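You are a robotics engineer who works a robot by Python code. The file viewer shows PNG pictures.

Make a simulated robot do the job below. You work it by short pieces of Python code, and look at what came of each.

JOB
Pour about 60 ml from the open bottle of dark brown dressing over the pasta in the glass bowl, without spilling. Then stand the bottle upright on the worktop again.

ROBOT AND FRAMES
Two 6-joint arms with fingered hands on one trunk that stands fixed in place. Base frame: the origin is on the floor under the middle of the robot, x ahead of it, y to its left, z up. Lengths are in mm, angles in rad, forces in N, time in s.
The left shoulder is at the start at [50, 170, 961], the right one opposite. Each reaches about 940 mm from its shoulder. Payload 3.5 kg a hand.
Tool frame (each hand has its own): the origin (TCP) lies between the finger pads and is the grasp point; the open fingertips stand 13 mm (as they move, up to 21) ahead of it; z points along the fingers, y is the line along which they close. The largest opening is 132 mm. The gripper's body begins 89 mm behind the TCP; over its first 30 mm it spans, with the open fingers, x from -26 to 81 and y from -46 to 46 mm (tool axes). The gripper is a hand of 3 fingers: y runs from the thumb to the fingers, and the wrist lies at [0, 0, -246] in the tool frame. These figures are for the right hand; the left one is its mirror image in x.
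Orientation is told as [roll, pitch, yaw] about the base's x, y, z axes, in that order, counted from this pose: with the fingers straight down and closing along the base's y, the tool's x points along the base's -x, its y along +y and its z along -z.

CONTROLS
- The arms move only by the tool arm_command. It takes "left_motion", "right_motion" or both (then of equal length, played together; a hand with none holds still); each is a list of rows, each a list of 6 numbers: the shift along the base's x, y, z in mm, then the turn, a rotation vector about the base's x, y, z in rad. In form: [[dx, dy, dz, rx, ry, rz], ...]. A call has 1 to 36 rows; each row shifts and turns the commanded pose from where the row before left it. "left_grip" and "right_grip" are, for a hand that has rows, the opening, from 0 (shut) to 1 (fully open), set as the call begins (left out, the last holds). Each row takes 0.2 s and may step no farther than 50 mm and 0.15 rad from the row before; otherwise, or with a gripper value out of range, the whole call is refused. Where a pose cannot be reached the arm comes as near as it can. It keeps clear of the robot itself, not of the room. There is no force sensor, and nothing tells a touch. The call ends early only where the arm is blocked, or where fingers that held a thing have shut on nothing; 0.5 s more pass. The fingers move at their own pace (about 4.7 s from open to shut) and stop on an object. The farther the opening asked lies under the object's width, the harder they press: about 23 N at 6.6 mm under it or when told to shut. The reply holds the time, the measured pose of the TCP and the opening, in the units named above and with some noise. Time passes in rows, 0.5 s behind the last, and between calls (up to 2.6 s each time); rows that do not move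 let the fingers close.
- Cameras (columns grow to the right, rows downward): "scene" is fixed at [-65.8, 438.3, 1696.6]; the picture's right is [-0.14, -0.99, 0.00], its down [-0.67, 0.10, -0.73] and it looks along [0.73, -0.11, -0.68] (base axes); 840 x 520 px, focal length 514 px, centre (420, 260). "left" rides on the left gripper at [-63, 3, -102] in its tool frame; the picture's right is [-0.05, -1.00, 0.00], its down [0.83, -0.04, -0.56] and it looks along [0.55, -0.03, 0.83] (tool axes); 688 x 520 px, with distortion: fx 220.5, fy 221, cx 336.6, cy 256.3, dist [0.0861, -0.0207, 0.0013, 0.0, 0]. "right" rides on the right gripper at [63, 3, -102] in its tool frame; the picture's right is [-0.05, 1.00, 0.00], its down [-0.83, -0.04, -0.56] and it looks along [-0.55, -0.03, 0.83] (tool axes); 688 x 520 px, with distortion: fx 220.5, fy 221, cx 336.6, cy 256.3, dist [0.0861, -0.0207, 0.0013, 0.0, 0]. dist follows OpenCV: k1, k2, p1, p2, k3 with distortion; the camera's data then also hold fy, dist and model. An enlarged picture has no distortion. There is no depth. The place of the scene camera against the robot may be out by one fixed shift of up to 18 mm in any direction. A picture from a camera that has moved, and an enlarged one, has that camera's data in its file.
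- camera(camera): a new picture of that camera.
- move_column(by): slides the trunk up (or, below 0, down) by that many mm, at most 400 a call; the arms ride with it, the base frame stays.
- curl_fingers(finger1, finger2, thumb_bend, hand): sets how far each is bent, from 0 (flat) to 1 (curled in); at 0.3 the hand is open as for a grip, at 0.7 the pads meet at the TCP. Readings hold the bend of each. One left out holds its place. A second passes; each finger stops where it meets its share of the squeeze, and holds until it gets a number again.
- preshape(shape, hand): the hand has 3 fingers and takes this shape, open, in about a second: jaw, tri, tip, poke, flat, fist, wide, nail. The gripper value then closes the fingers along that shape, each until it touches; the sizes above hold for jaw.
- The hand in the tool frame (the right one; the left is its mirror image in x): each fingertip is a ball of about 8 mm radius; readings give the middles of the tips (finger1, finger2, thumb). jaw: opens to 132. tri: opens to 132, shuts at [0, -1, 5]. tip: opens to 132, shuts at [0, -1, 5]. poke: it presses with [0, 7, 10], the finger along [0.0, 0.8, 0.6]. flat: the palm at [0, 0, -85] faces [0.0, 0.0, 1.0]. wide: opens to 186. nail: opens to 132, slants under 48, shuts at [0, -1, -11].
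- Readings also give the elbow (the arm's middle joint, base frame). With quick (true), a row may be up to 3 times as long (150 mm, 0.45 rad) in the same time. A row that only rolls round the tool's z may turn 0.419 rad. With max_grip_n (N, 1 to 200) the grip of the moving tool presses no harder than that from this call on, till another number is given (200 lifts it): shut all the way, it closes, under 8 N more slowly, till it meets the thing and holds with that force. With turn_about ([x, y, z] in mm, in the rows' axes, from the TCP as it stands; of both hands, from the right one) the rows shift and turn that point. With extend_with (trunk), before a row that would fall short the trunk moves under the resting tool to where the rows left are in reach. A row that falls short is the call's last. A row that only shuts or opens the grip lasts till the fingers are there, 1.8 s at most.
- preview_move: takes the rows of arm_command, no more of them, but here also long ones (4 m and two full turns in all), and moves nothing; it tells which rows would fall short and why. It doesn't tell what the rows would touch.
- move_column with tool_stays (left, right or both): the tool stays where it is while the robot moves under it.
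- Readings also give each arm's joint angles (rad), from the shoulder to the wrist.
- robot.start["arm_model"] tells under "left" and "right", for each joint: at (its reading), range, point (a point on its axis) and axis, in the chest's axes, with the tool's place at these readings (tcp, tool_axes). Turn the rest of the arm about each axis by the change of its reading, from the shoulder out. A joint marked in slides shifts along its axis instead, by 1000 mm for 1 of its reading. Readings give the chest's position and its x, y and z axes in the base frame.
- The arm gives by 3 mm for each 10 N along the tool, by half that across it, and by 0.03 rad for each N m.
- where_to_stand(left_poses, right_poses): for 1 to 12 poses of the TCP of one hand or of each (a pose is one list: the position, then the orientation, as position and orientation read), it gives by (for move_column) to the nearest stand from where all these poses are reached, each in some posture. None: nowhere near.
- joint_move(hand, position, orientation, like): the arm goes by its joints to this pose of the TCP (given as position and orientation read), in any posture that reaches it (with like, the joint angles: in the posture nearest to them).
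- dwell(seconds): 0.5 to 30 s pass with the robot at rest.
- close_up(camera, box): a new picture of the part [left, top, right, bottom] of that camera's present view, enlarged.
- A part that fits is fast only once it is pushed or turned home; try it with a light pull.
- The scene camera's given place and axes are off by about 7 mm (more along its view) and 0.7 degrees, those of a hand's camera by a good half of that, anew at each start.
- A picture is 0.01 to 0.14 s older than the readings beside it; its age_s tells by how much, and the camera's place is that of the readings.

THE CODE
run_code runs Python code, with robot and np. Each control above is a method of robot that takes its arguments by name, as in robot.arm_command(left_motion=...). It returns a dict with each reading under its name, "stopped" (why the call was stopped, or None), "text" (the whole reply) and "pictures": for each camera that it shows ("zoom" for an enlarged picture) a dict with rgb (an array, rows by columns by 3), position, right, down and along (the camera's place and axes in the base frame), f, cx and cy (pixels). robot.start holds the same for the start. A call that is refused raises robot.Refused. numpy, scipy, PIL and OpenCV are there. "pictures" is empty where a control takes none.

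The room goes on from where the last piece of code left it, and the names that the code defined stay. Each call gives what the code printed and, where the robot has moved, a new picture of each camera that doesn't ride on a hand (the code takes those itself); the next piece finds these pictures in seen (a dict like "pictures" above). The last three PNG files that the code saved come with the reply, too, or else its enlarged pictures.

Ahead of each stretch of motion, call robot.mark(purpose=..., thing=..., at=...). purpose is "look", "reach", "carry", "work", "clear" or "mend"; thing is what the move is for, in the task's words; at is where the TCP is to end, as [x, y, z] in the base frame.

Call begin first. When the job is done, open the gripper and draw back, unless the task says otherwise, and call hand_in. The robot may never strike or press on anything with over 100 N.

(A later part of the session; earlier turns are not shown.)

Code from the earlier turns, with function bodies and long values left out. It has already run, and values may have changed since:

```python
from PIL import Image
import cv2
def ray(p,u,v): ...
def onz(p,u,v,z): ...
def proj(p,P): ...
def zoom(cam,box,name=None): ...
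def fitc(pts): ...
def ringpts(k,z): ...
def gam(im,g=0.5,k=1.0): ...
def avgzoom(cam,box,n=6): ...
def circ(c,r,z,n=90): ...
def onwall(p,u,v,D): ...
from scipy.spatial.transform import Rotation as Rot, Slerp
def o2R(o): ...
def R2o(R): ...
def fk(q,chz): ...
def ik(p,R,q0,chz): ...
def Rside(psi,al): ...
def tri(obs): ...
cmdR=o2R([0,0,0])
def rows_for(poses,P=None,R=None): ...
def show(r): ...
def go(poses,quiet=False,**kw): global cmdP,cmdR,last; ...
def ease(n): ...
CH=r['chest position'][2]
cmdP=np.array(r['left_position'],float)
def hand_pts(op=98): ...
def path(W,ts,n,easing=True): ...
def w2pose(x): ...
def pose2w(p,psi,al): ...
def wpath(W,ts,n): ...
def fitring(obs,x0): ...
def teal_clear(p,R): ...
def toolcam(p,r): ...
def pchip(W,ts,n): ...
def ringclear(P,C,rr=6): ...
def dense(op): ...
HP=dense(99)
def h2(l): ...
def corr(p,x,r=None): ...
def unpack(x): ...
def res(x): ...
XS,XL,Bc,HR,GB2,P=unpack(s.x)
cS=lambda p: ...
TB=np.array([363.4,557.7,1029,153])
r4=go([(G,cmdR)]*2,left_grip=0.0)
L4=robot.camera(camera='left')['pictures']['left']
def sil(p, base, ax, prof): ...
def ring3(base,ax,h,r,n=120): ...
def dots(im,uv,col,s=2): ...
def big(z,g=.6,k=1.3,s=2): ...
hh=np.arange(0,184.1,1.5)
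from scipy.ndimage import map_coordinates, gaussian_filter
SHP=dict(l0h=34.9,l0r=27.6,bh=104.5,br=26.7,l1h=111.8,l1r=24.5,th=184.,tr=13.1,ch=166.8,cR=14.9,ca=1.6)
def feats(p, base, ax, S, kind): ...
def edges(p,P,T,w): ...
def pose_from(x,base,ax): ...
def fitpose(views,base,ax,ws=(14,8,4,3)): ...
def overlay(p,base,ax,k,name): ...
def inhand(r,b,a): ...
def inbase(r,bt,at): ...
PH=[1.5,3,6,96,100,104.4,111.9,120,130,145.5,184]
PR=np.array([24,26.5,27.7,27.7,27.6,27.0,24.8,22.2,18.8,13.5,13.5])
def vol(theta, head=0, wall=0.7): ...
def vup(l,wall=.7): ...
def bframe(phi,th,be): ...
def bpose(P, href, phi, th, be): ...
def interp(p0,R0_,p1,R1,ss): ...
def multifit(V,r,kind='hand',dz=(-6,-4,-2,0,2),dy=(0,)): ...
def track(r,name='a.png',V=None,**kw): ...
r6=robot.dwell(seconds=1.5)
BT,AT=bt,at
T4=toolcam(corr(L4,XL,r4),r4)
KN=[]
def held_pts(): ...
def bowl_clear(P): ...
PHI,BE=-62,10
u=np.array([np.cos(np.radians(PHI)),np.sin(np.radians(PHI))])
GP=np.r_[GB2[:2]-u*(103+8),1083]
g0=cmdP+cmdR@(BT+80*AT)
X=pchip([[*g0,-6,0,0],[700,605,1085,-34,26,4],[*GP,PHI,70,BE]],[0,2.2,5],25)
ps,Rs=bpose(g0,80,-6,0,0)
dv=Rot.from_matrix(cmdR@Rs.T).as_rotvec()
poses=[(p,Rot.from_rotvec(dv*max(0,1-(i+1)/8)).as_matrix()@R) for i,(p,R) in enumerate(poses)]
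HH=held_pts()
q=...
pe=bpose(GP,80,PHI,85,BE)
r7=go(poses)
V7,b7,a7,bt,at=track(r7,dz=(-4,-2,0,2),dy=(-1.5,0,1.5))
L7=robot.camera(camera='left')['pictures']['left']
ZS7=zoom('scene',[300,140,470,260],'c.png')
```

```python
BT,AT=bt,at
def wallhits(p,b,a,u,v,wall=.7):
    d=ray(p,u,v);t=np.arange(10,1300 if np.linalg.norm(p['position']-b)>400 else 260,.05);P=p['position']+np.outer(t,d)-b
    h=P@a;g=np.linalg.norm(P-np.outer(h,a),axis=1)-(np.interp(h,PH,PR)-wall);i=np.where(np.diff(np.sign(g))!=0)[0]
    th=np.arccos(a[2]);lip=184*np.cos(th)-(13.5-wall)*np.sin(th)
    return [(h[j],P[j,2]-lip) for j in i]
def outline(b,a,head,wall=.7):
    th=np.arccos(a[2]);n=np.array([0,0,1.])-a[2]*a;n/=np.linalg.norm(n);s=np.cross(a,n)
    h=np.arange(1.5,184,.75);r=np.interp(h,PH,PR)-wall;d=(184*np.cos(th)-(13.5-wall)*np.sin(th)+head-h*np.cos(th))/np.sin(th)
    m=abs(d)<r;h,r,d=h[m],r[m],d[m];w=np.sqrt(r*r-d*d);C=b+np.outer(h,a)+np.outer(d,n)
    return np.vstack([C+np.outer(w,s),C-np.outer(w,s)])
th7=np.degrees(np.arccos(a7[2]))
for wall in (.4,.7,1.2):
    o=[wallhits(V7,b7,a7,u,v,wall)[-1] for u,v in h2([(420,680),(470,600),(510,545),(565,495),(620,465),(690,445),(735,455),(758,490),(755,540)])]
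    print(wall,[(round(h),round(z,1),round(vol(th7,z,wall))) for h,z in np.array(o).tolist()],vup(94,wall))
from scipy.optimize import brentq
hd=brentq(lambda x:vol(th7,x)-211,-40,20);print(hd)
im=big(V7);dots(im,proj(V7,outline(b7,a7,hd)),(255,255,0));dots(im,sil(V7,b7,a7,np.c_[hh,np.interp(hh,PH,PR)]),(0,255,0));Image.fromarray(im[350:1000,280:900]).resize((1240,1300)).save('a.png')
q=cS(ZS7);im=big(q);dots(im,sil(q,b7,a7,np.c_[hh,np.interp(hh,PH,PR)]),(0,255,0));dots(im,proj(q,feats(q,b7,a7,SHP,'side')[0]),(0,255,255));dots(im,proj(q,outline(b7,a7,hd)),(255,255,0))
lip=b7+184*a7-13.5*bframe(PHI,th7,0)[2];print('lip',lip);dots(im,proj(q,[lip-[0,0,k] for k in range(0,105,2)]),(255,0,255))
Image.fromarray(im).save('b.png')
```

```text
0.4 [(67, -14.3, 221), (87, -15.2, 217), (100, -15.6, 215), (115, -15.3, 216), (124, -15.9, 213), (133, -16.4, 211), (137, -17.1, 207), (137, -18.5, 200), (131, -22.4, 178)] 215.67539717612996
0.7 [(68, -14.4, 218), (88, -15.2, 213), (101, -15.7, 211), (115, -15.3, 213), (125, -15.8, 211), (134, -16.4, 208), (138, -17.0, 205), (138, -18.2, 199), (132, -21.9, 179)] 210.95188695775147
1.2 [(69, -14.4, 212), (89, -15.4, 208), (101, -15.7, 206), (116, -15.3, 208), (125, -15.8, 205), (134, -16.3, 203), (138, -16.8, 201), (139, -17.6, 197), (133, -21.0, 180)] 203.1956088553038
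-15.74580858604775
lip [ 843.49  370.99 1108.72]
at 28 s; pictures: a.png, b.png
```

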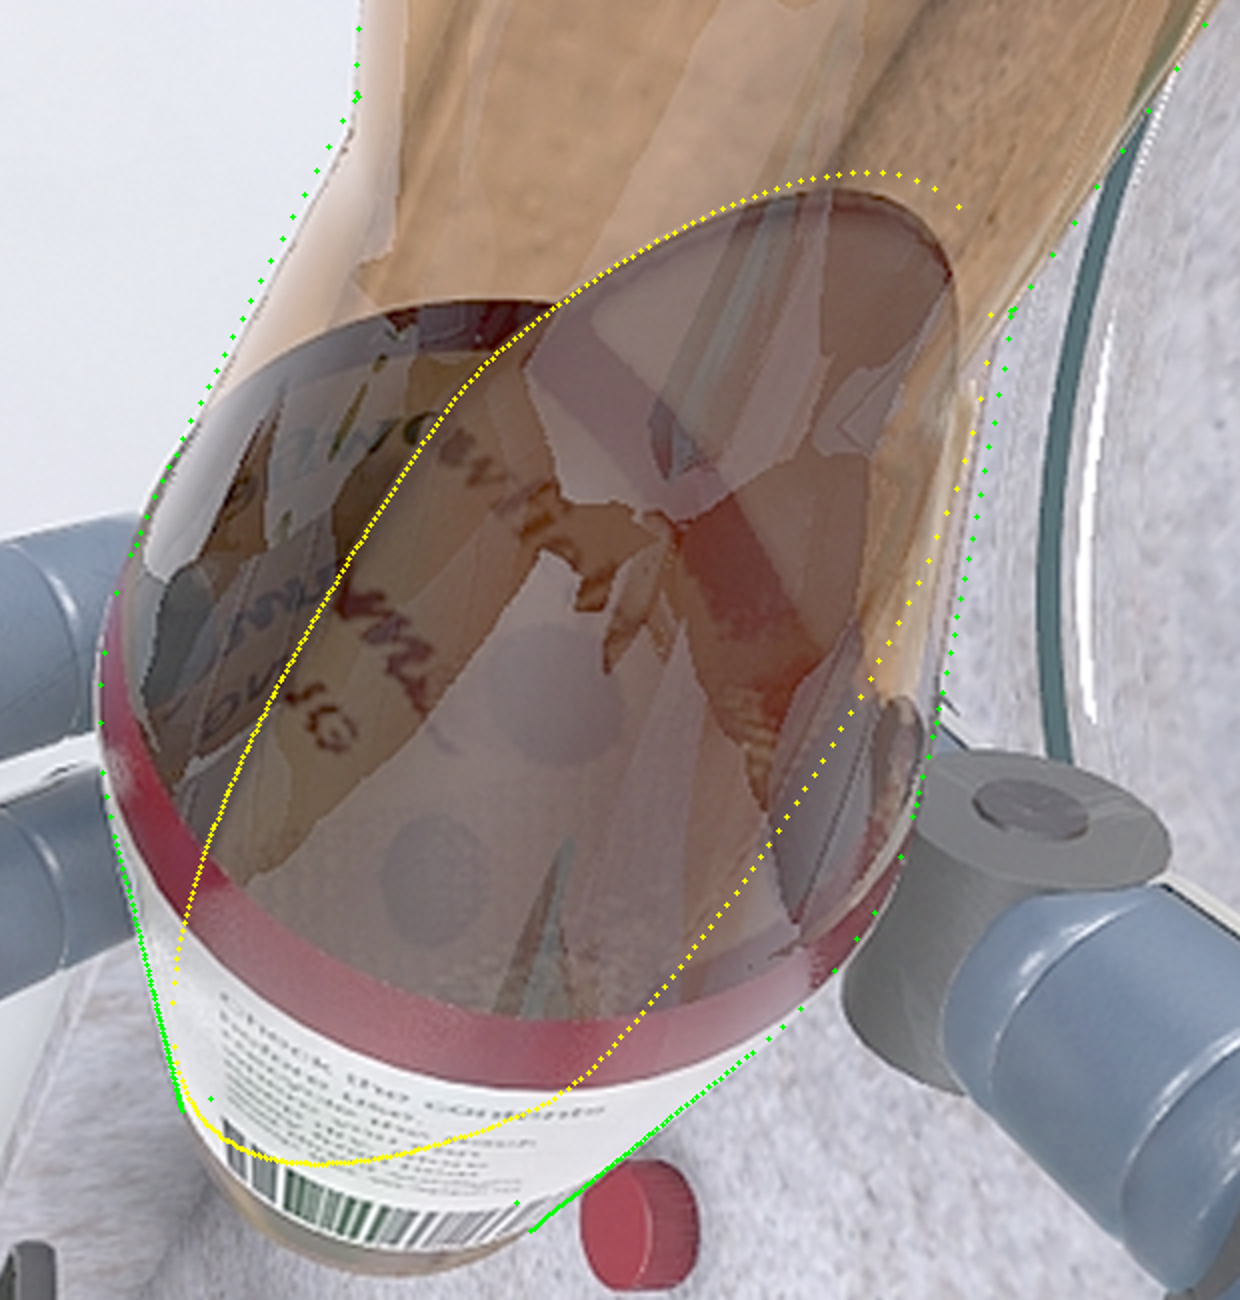

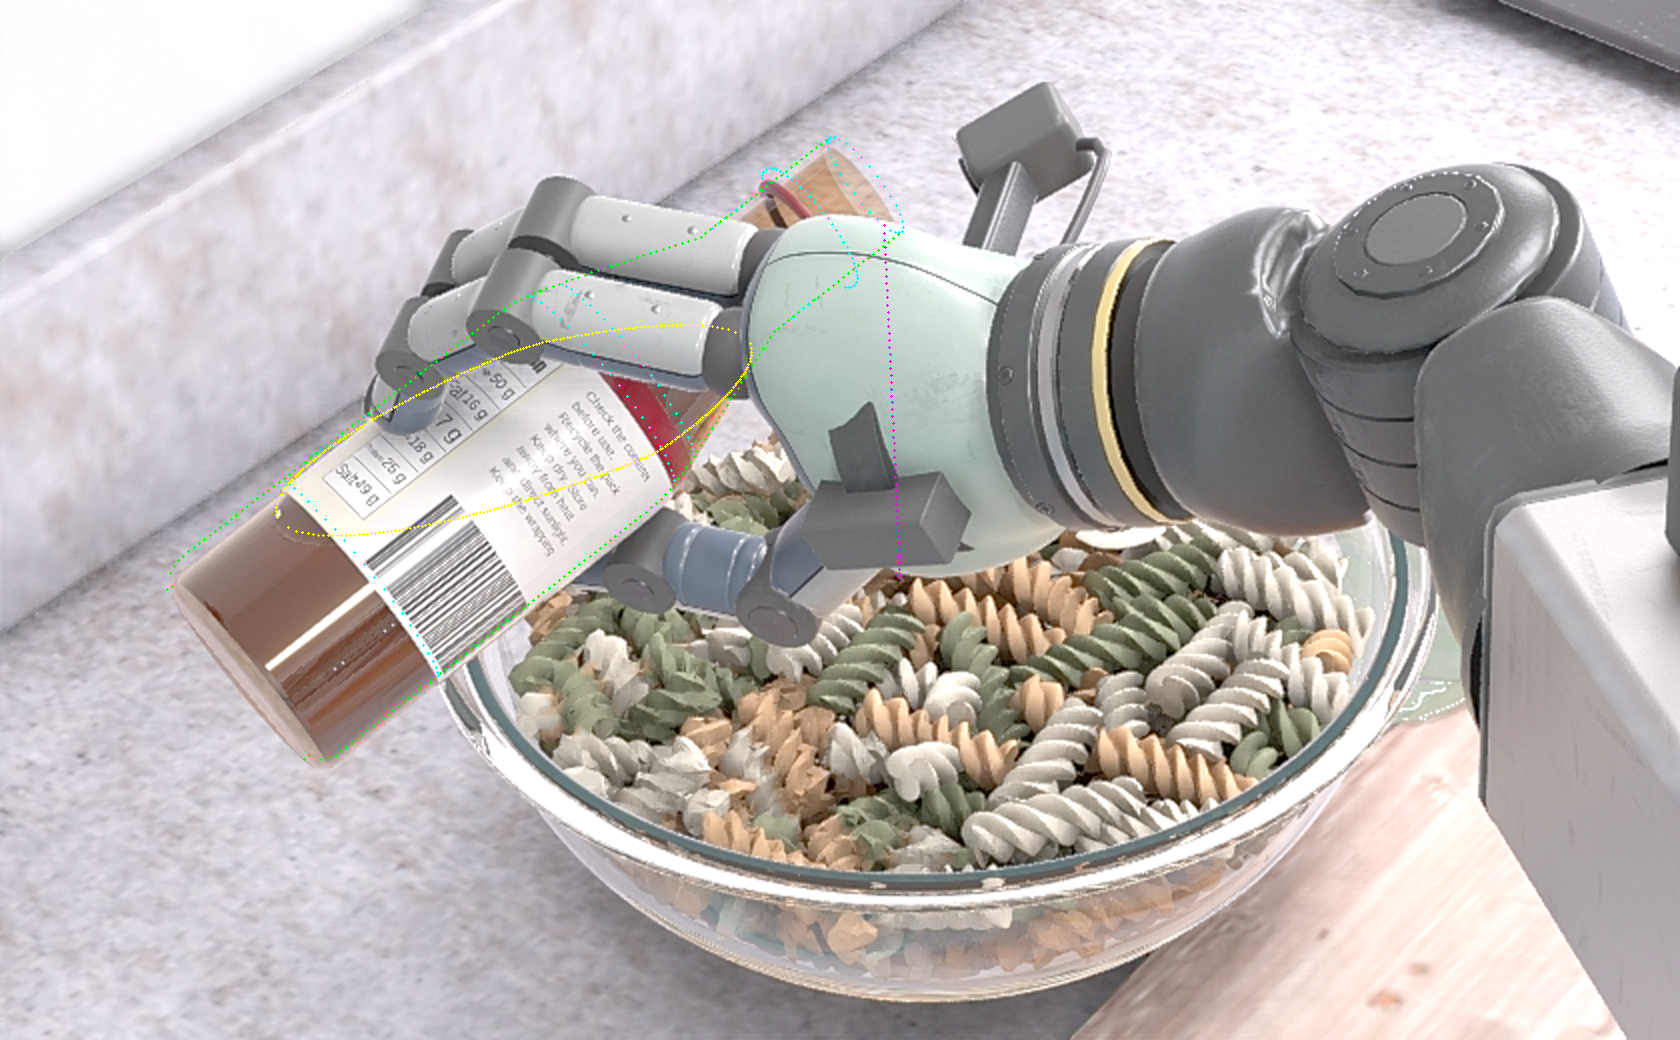

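```python
PH=[1.5,3,6,96,100,104.4,111.9,120,130,143.3,184];PR=np.array([24,26.5,27.7,27.7,27.6,27.0,24.8,21.8,18.2,13.5,13.5]);WL=1.1
o=[wallhits(V7,b7,a7,u,v,WL)[-1] for u,v in h2([(470,600),(510,545),(565,495),(620,465),(690,445),(735,455)])]
print([(round(h),round(z,1),round(vol(th7,z,WL))) for h,z in np.array(o).tolist()],vup(94,WL))
V0=np.mean([vol(th7,z,WL) for h,z in o])
t_on=brentq(lambda t:vol(t,0,WL)-V0,70,89);t_end=brentq(lambda t:vol(t,0,WL)-(V0-62),70,89);print(V0,t_on,t_end)
g0=cmdP+cmdR@(BT+80*AT);ac=cmdR@AT;phc=np.degrees(np.arctan2(ac[1],ac[0]));thc=np.degrees(np.arccos(ac[2]));print(g0,phc,thc)
KAX=np.cross([0,0,1],ac);KAX/=np.linalg.norm(KAX);Pc,Rc=cmdP.copy(),cmdR.copy()
def tiltpose(th):
    M=Rot.from_rotvec(KAX*np.radians(th-th7)).as_matrix();return g0+M@(Pc-g0)-[0,0,5*min(1,(th-th7)/13)],M@Rc
poses=[tiltpose(th7+(t_end-th7)*s) for s in ease(10)]
LOG=[]
def snap(r):
    LOG.append((r,corr(avgzoom('left',[270,0,530,335],1),XL,r),cS(avgzoom('scene',[300,150,420,230],1))))
assert 82<t_end<84
robot.mark(purpose='work',thing='pour dressing over the pasta in the glass bowl',at=poses[-1][0].tolist())
r=go(poses);snap(r)
r=robot.dwell(seconds=1.0);show(r);snap(r)
Image.fromarray(np.hstack([gam(l[1]['rgb'],.6,1.3) for l in LOG])).save('a.png')
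Image.fromarray(np.hstack([gam(l[2]['rgb'],.7,1.1) for l in LOG])).save('b.png')
```

```text
[(88, -15.4, 208), (101, -15.7, 207), (116, -15.1, 209), (126, -15.3, 208), (135, -15.6, 207), (139, -15.8, 206)] 204.7352405829749
207.56554805953309 78.83852448491727 83.41908334695228
[ 795.02  461.27 1084.35] -61.46437038377005 70.08702166910183
t 30.5 stopped None pos [795.8, 462.8, 1087.5] ori [1.357, -0.088, -0.476] open 46.0 q [0.127, 1.457, 0.0, 0.22, -1.389, -0.941, 1.648] chest [0.6, 0.6, 1212.3]
t 32.6 stopped None pos [795.8, 462.9, 1087.6] ori [1.359, -0.086, -0.476] open 46.0 q [0.127, 1.457, 0.0, 0.22, -1.391, -0.941, 1.648] chest [0.6, 0.6, 1212.3]
at 34 s; pictures: scene, a.png, b.png
```

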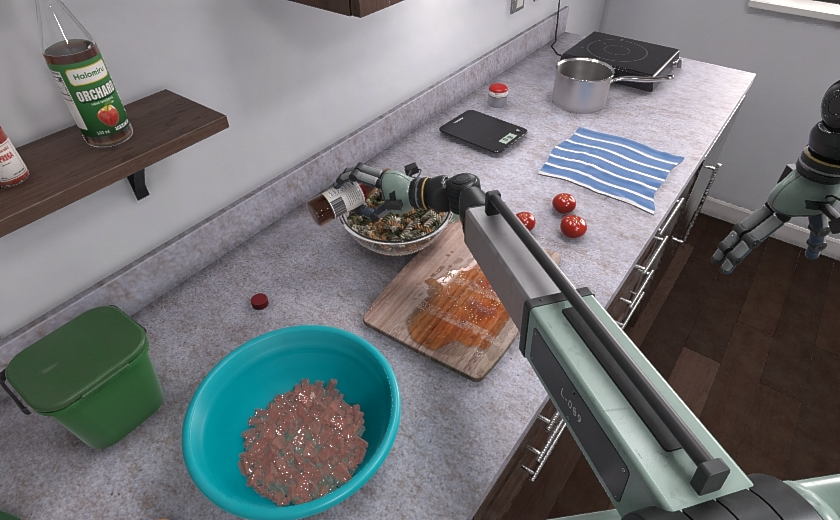

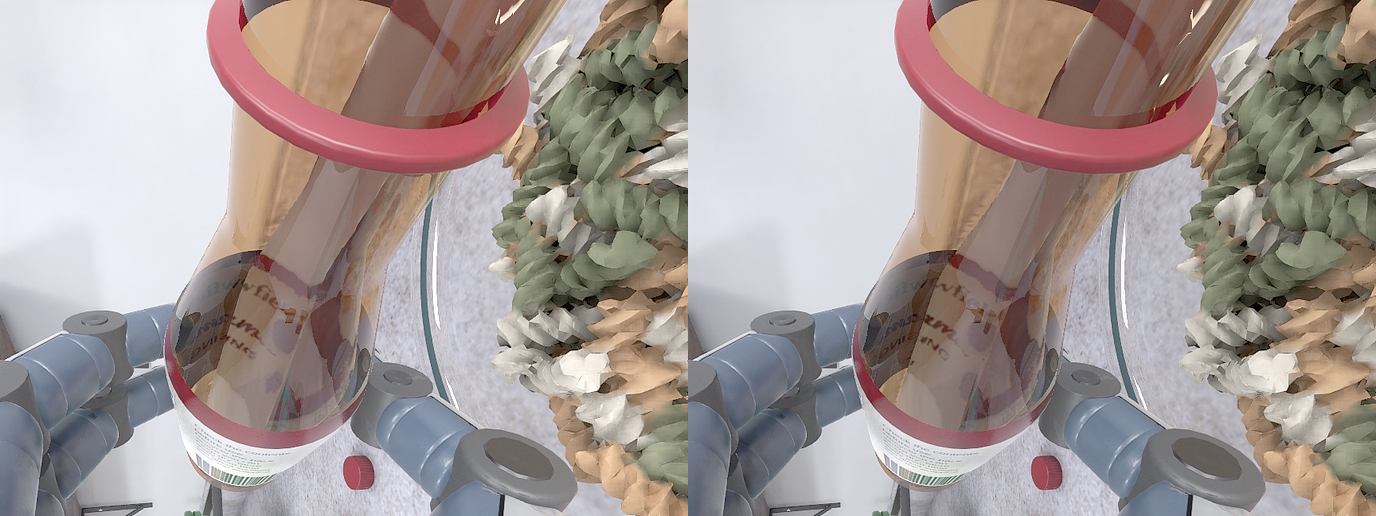

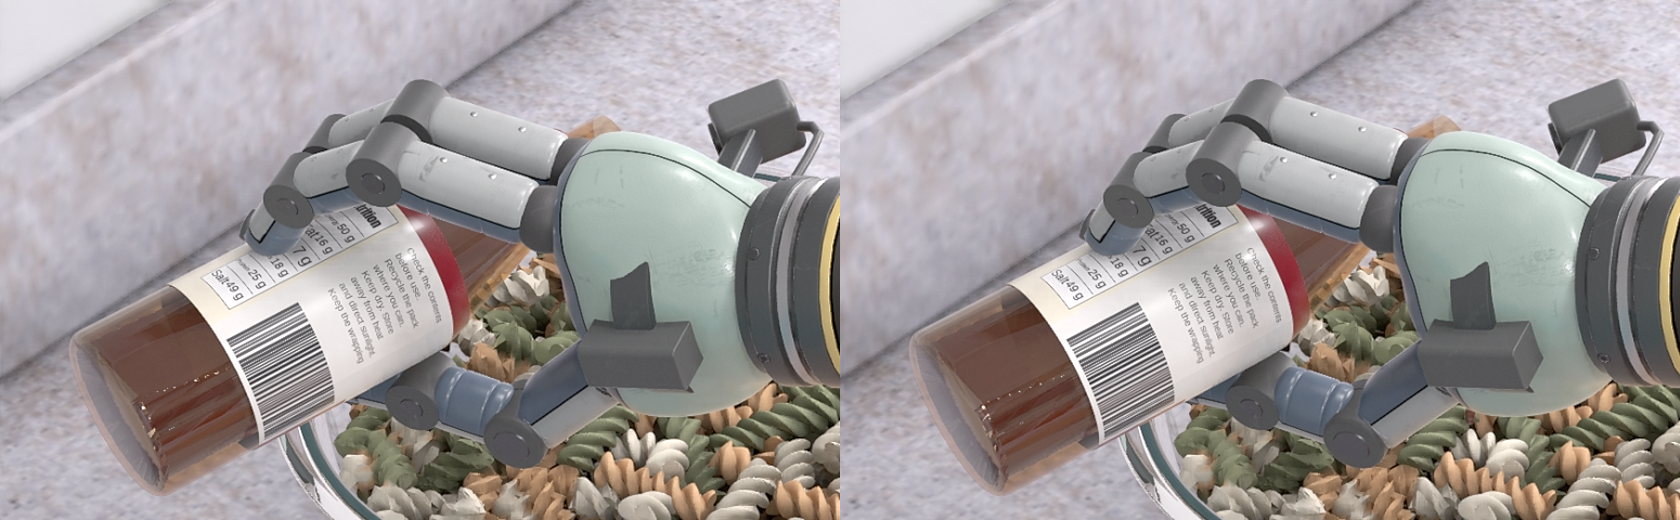

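```python
def faredge(V,b,a,head,h,wall=WL,side=1):
    th=np.arccos(a[2]);n=np.array([0,0,1.])-a[2]*a;n/=np.linalg.norm(n);s=np.cross(a,n)
    if s@(b-V['position'])*side<0:s=-s
    r=np.interp(h,PH,PR)-wall;d=(184*np.cos(th)-(13.5-wall)*np.sin(th)+head-h*np.cos(th))/np.sin(th);d=np.clip(d,-r,r)
    return proj(V,b+np.outer(h,a)+np.outer(d,n)+np.outer(np.sqrt(r*r-d*d),s))
def level(V,b,a,h,lo=-3,hi=14):
    im=gaussian_filter(np.log(V['rgb'][...,1]+4.),1);hs=np.arange(lo,hi,.05);val=[]
    for x in hs:
        uv=faredge(V,b,a,x,h);val.append(map_coordinates(im,[uv[:,1],uv[:,0]],order=1,mode='nearest').mean())
    g=np.gradient(gaussian_filter(np.array(val),2));return hs[g.argmin()]
def meas(l,name=None):
    r,V=l[:2];b,a,e=fitpose([(V,'side_hand')],*inbase(r,BT,AT),ws=(12,6,3));th=np.degrees(np.arccos(a[2]))
    h1=level(V,b,a,np.arange(120,136,1.));h2_=level(V,b,a,np.arange(144,150,.5))
    print('t',r['time'],'tilt %.2f err %.2f heads %.2f %.2f poured %.1f %.1f'%(th,e,h1,h2_,V0-vol(th,h1,WL),V0-vol(th,h2_,WL)))
    if name:
        im=big(V);dots(im,proj(V,outline(b,a,h1,WL))[::2],(255,255,0));dots(im,proj(V,feats(V,b,a,SHP,'side_hand')[0]),(0,255,255));Image.fromarray(im).save(name)
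    return b,a,th,h1,V0-vol(th,h1,WL)
_feats=feats
def feats(p,base,ax,S,kind):
    if kind=='side_hand':
        P,T=_feats(p,base,ax,S,'side');k=np.r_[0:72,102:len(P)];return P[k],T[k]
    return _feats(p,base,ax,S,kind)
meas(LOG[0]);meas(LOG[1])
V=corr(avgzoom('left',[270,0,530,335],1),XL,r)
m=meas((r,V),'a.png')
```

```text
t 30.5 tilt 82.87 err 0.41 heads 2.15 3.70 poured 38.1 26.4
t 32.6 tilt 82.96 err 0.38 heads 4.40 10.70 poured 22.2 -24.0
t 32.6 tilt 82.93 err 0.36 heads 1.05 3.80 poured 47.2 26.4
at 37 s; pictures: a.png
```

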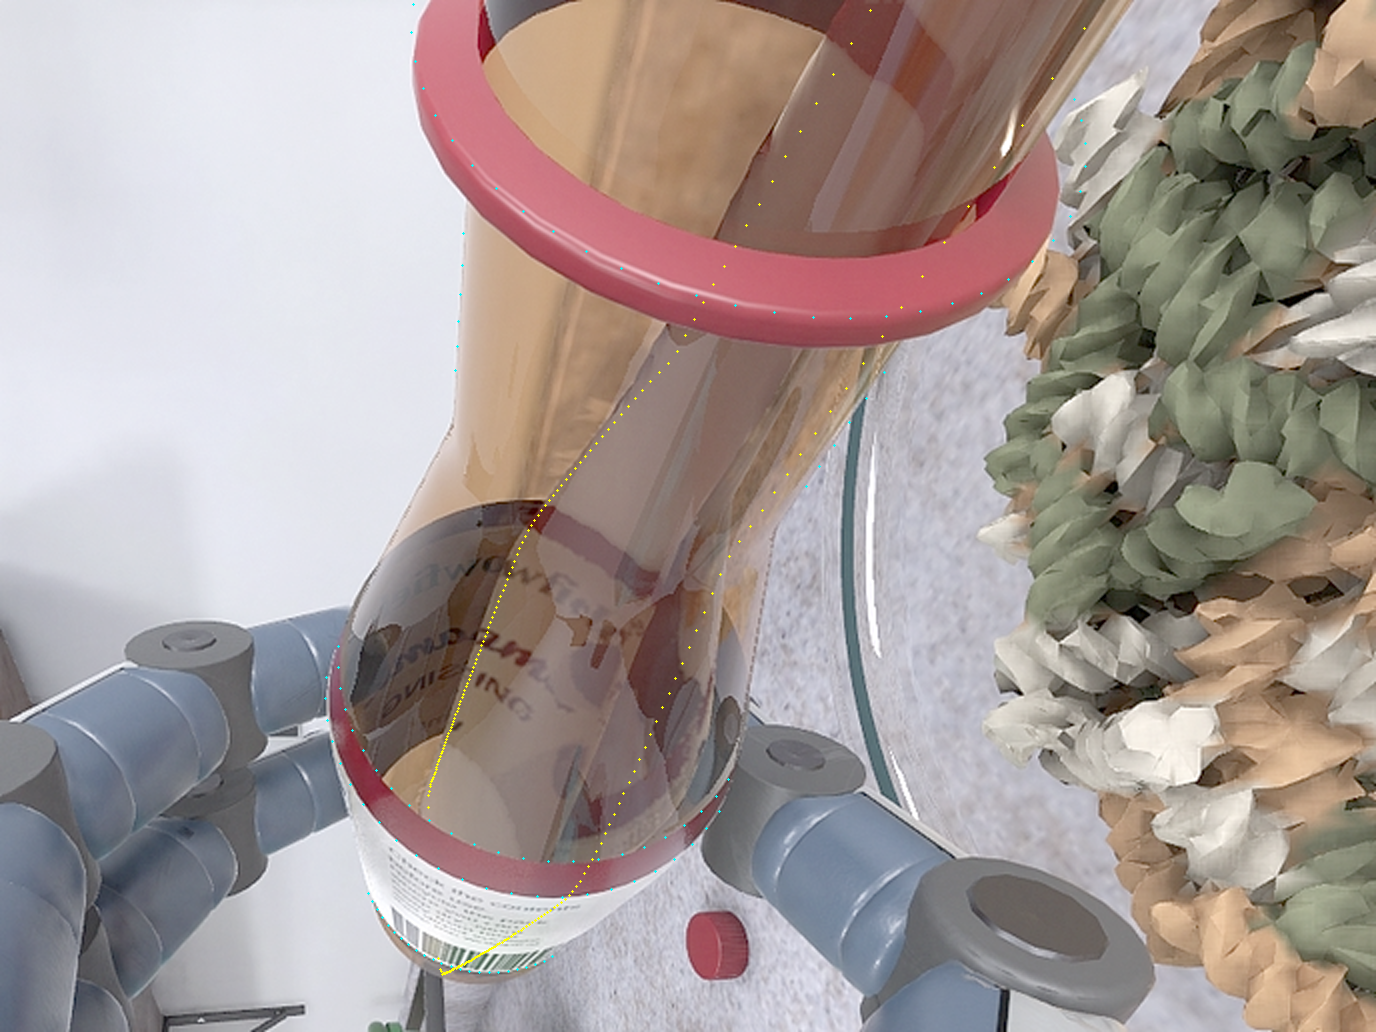

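```python
def level(V,b,a,h,lo=-3,hi=10):
    im=gaussian_filter(np.log(V['rgb'][...,0]+4.)-np.log(V['rgb'][...,2]+4.)+.5*np.log(V['rgb'][...,1]+4.),.7);hs=np.arange(lo,hi,.05);val=[]
    for x in hs:
        uv=faredge(V,b,a,x,h);val.append(map_coordinates(im,[uv[:,1],uv[:,0]],order=1,mode='nearest').mean())
    g=np.gradient(gaussian_filter(np.array(val),3));return hs[g.argmin()]
def meas(l,name=None,**kw):
    global BT,AT
    r,V=l[:2];b,a,e=multifit(V,r,'side_hand',dz=(-.8,0,.8));th=np.degrees(np.arccos(a[2]));BT,AT=inhand(r,b,a)
    hs=[level(V,b,a,np.arange(*x),**kw) for x in ((8,30,1.),(116,130,1.),(144,149,.5),(160,175,1.))]
    print('t',r['time'],'tilt %.2f err %.2f'%(th,e),'heads',np.array(hs),'poured',np.array([V0-vol(th,x,WL) for x in hs]))
    if name:
        im=big(V);dots(im,proj(V,outline(b,a,hs[1],WL))[::2],(255,255,0));dots(im,proj(V,feats(V,b,a,SHP,'side_hand')[0]),(0,255,255));Image.fromarray(im).save(name)
    return b,a,th,hs
meas(LOG[0]);meas(LOG[1]);meas((r,V))
V=corr(avgzoom('left',[270,0,530,335],1),XL,r)
m=meas((r,V),'a.png')
```

```text
t 30.5 tilt 82.88 err 0.30 heads [ 9.4   2.75  2.4  -0.95] poured [-15.82  33.67  36.33  61.32]
t 32.6 tilt 82.82 err 0.25 heads [ 9.55  4.95 -1.9  -0.75] poured [-17.62  16.22  67.32  59.04]
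t 32.6 tilt 82.82 err 0.21 heads [ 9.3   3.25 -1.95 -0.8 ] poured [-15.88  29.03  67.63  59.36]
t 32.6 tilt 82.82 err 0.20 heads [ 9.2  2.9 -2.  -0.7] poured [-15.19  31.66  67.96  58.6 ]
at 39 s; pictures: a.png
```

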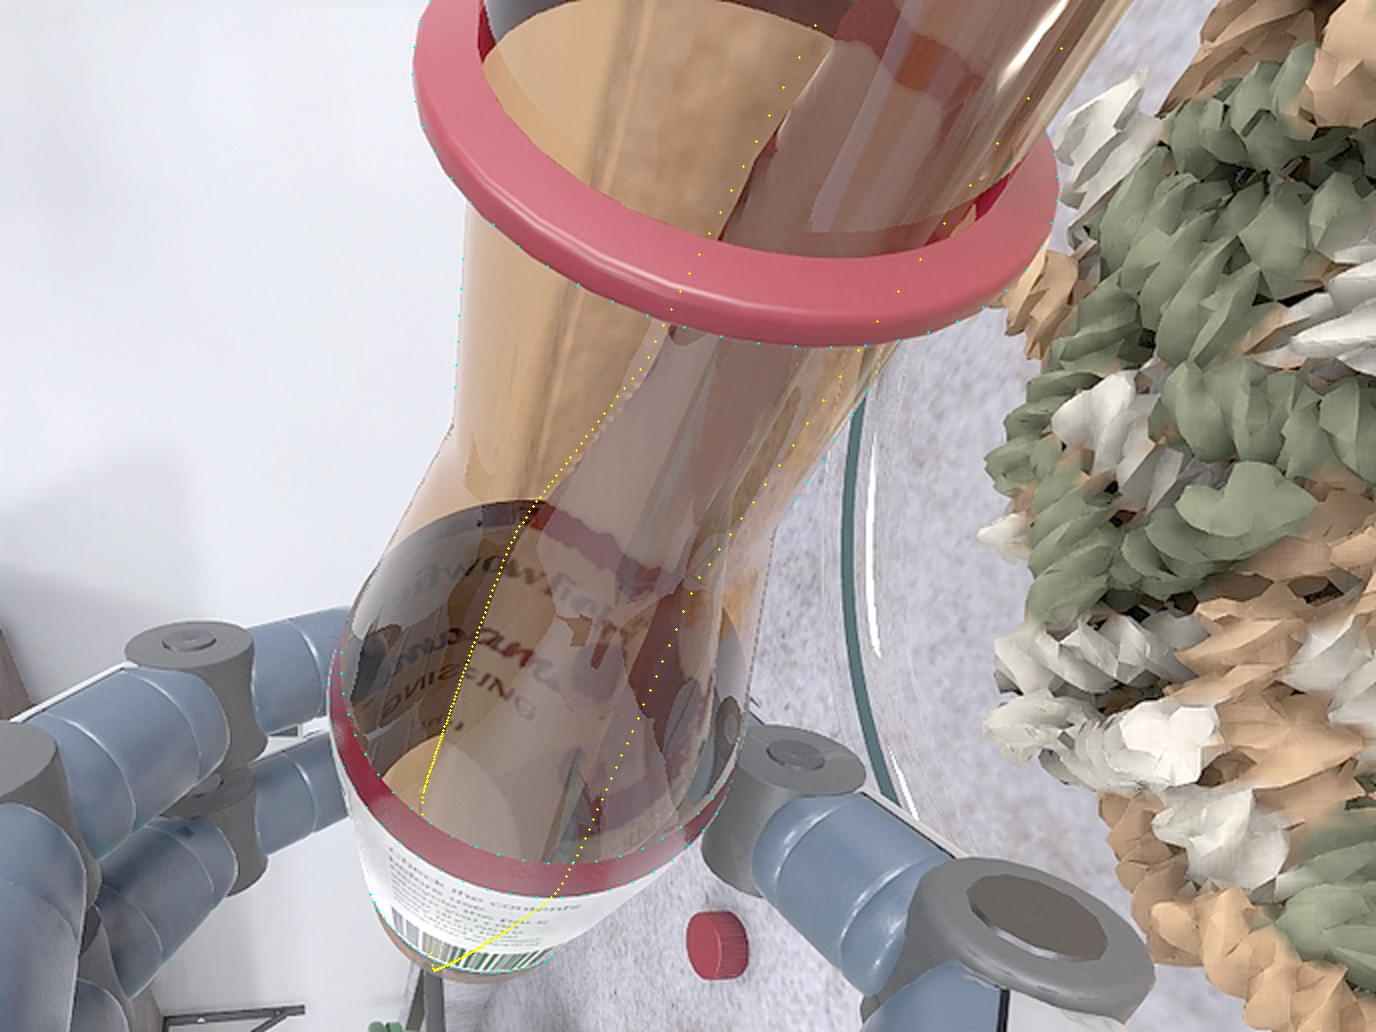

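```python
LOG.append((r,V))
t2=t_end+2.1
poses=[tiltpose(t_end+2.1*s) for s in ease(3)]
robot.mark(purpose='work',thing='pour dressing over the pasta in the glass bowl',at=poses[-1][0].tolist())
r=go(poses)
r=robot.dwell(seconds=2.0);show(r);snap(r)
m=meas(LOG[-1],'a.png',lo=1,hi=8)
q=LOG[-1][2];Image.fromarray(big(q)).save('b.png')
```

```text
t 39.7 stopped None pos [796.2, 462.2, 1086.2] ori [1.38, -0.054, -0.477] open 46.0 q [0.124, 1.449, 0.0, 0.223, -1.422, -0.949, 1.641] chest [0.6, 0.6, 1212.3]
t 42.1 stopped None pos [796.2, 462.2, 1086.2] ori [1.38, -0.053, -0.476] open 46.0 q [0.124, 1.449, 0.0, 0.223, -1.424, -0.951, 1.641] chest [0.6, 0.6, 1212.3]
t 42.1 tilt 85.29 err 0.25 heads [2.85 1.2  3.95 7.1 ] poured [67.21 79.75 58.72 34.16]
at 43 s; pictures: scene, a.png, b.png
```

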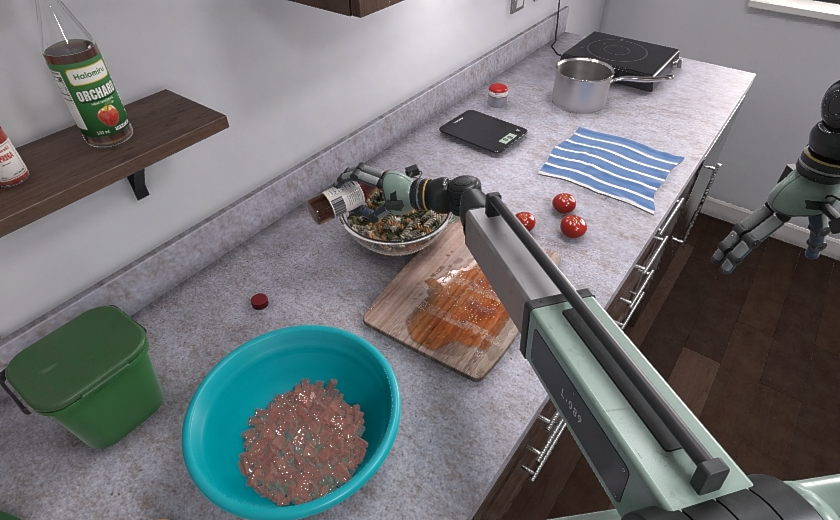

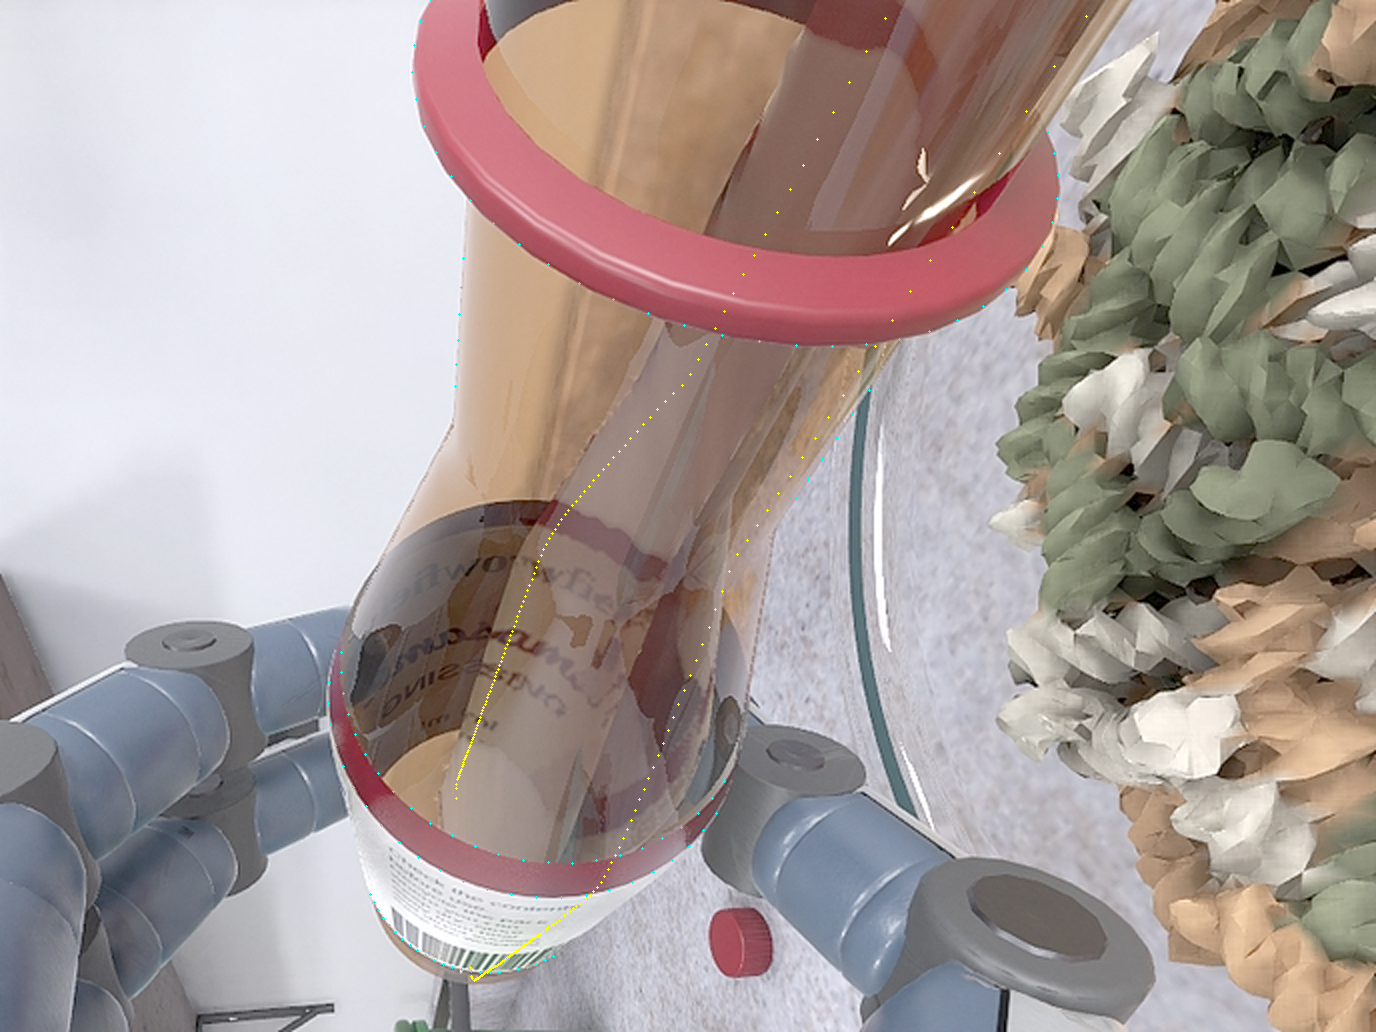

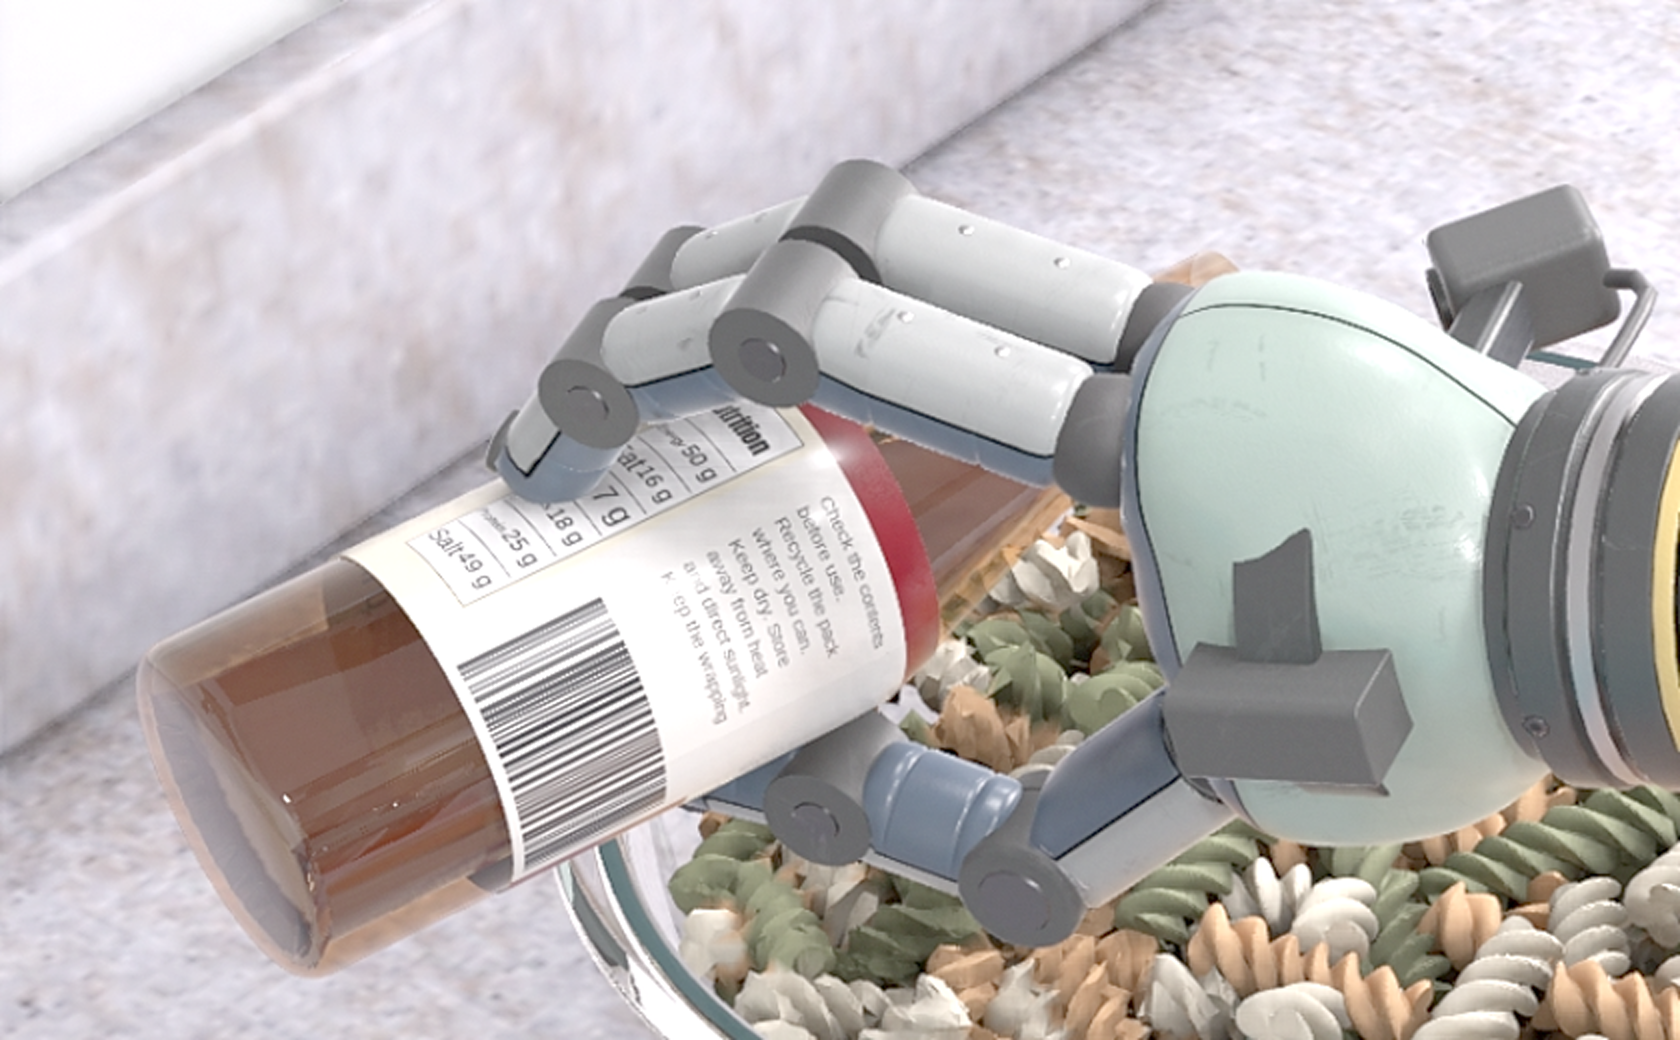

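```python
poses=[tiltpose(t2+(th7-t2)*s) for s in ease(6)]
robot.mark(purpose='work',thing='pour dressing over the pasta in the glass bowl',at=poses[-1][0].tolist())
r8=go(poses)
r8=robot.dwell(seconds=1.0);show(r8);snap(r8)
V8=LOG[-1][1];b8,a8,e=multifit(V8,r8,'side_hand',dz=(-.8,0,.8));th8=np.degrees(np.arccos(a8[2]));print(th8,e)
im=big(V8)
for dv,col in ((45,(0,255,0)),(60,(255,255,0)),(75,(0,255,255))):
    hd=brentq(lambda x:vol(th8,x,WL)-(V0-dv),-60,20);dots(im,proj(V8,outline(b8,a8,hd,WL))[::4],col)
Image.fromarray(im[400:1000,280:900]).resize((1240,1200)).save('a.png')
ZS8=avgzoom('scene',[300,140,470,260],1);Image.fromarray(big(ZS8,.8,1)).save('b.png')
```

```text
t 45.1 stopped None pos [795.2, 462.7, 1093.6] ori [1.222, -0.277, -0.451] open 46.0 q [0.15, 1.511, 0.0, 0.211, -1.187, -0.894, 1.663] chest [0.5, 0.6, 1212.3]
t 46.3 stopped None pos [794.7, 463.6, 1093.3] ori [1.222, -0.277, -0.451] open 46.0 q [0.152, 1.511, 0.0, 0.211, -1.187, -0.894, 1.663] chest [0.6, 0.6, 1212.3]
69.59373748795481 0.23168081493487716
at 46 s; pictures: scene, a.png, b.png
```

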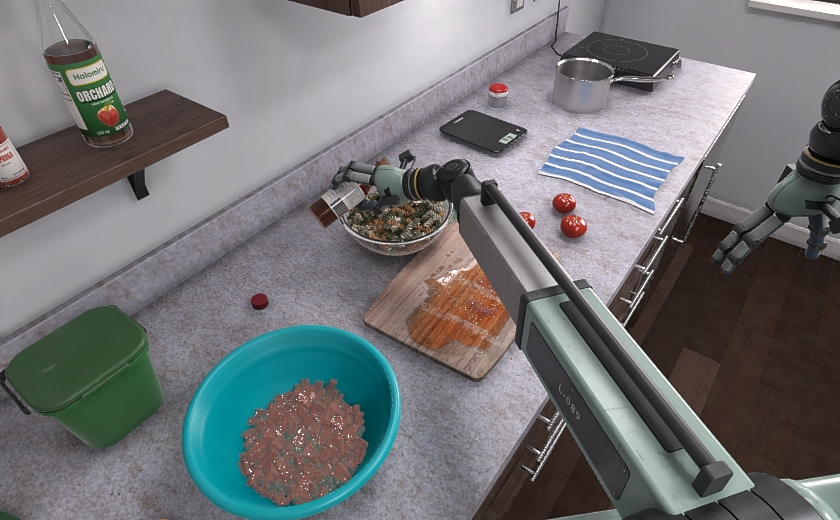

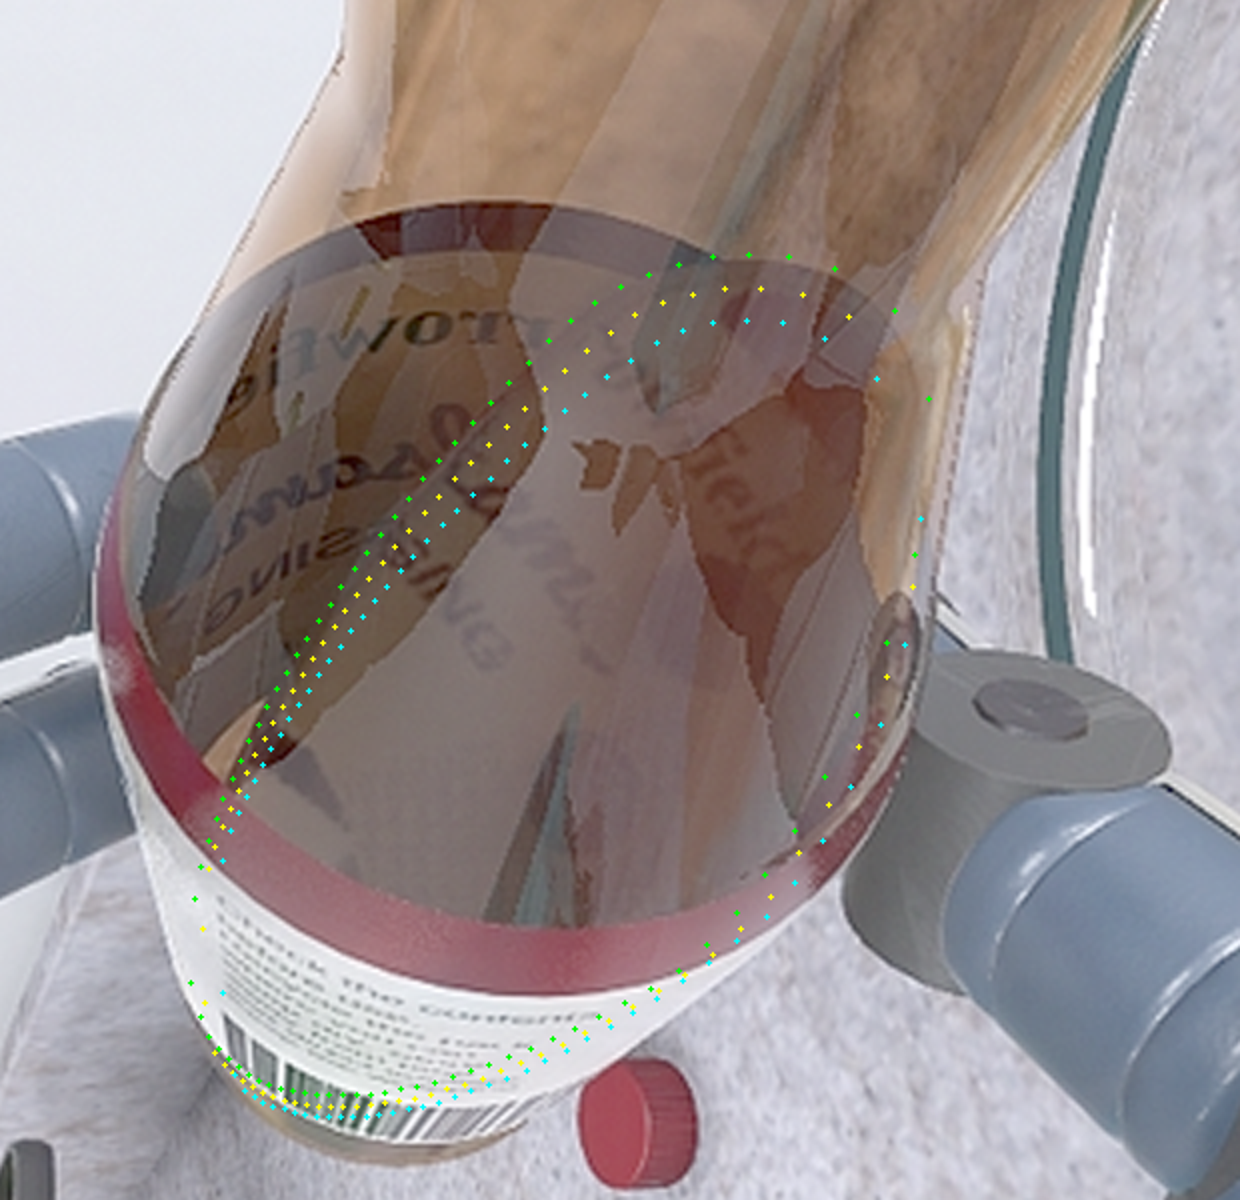

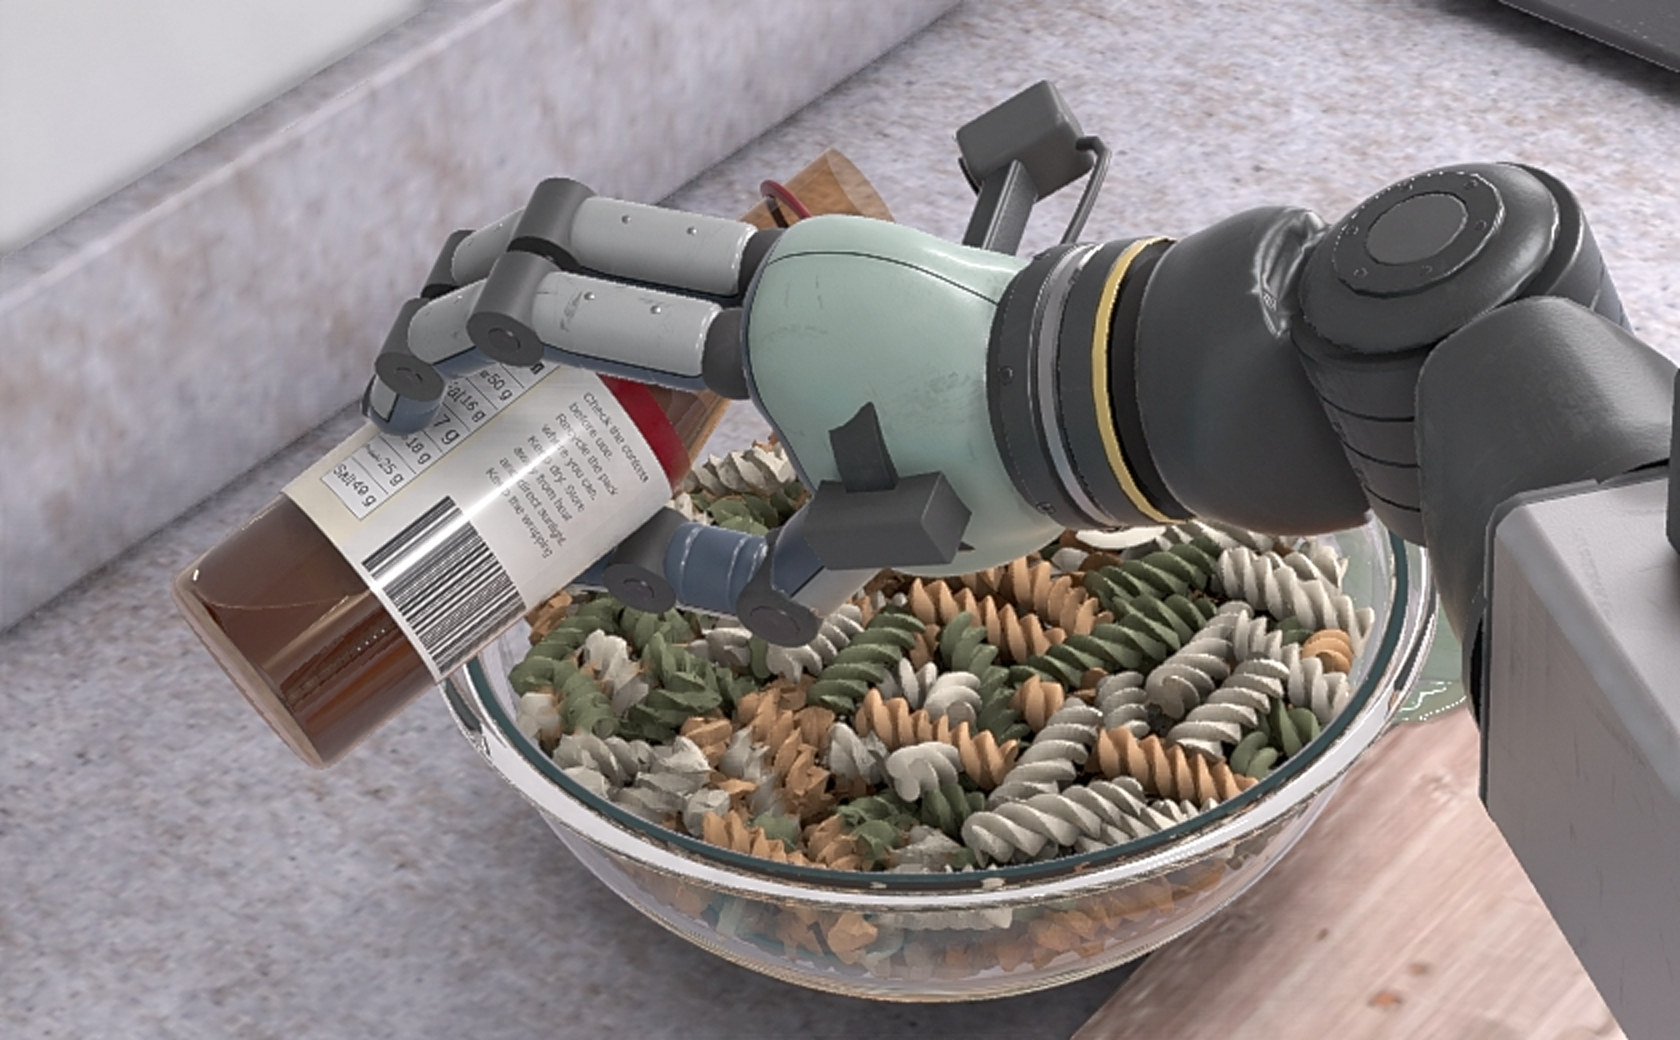

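```python
ZS8=avgzoom('scene',[300,140,470,260],4)
V8=corr(avgzoom('left',[270,0,530,335],4),XL,r8)
def crop(z,box,s,g=.6,k=1.5):
    l,t,r_,b=box;return cv2.resize(gam(z['rgb'][t:b,l:r_],g,k),None,fx=s,fy=s,interpolation=cv2.INTER_CUBIC)
Image.fromarray(np.hstack([crop(ZS7,(80,230,230,390),6,.9,1.8),crop(ZS8,(80,230,230,390),6,.9,1.8)])).save('a.png')
Image.fromarray(np.hstack([crop(V7,(160,210,390,450),4,.8,3.5),crop(V8,(160,210,390,450),4,.8,3.5)])).save('b.png')
```

```text
at 46 s; pictures: a.png, b.png
```

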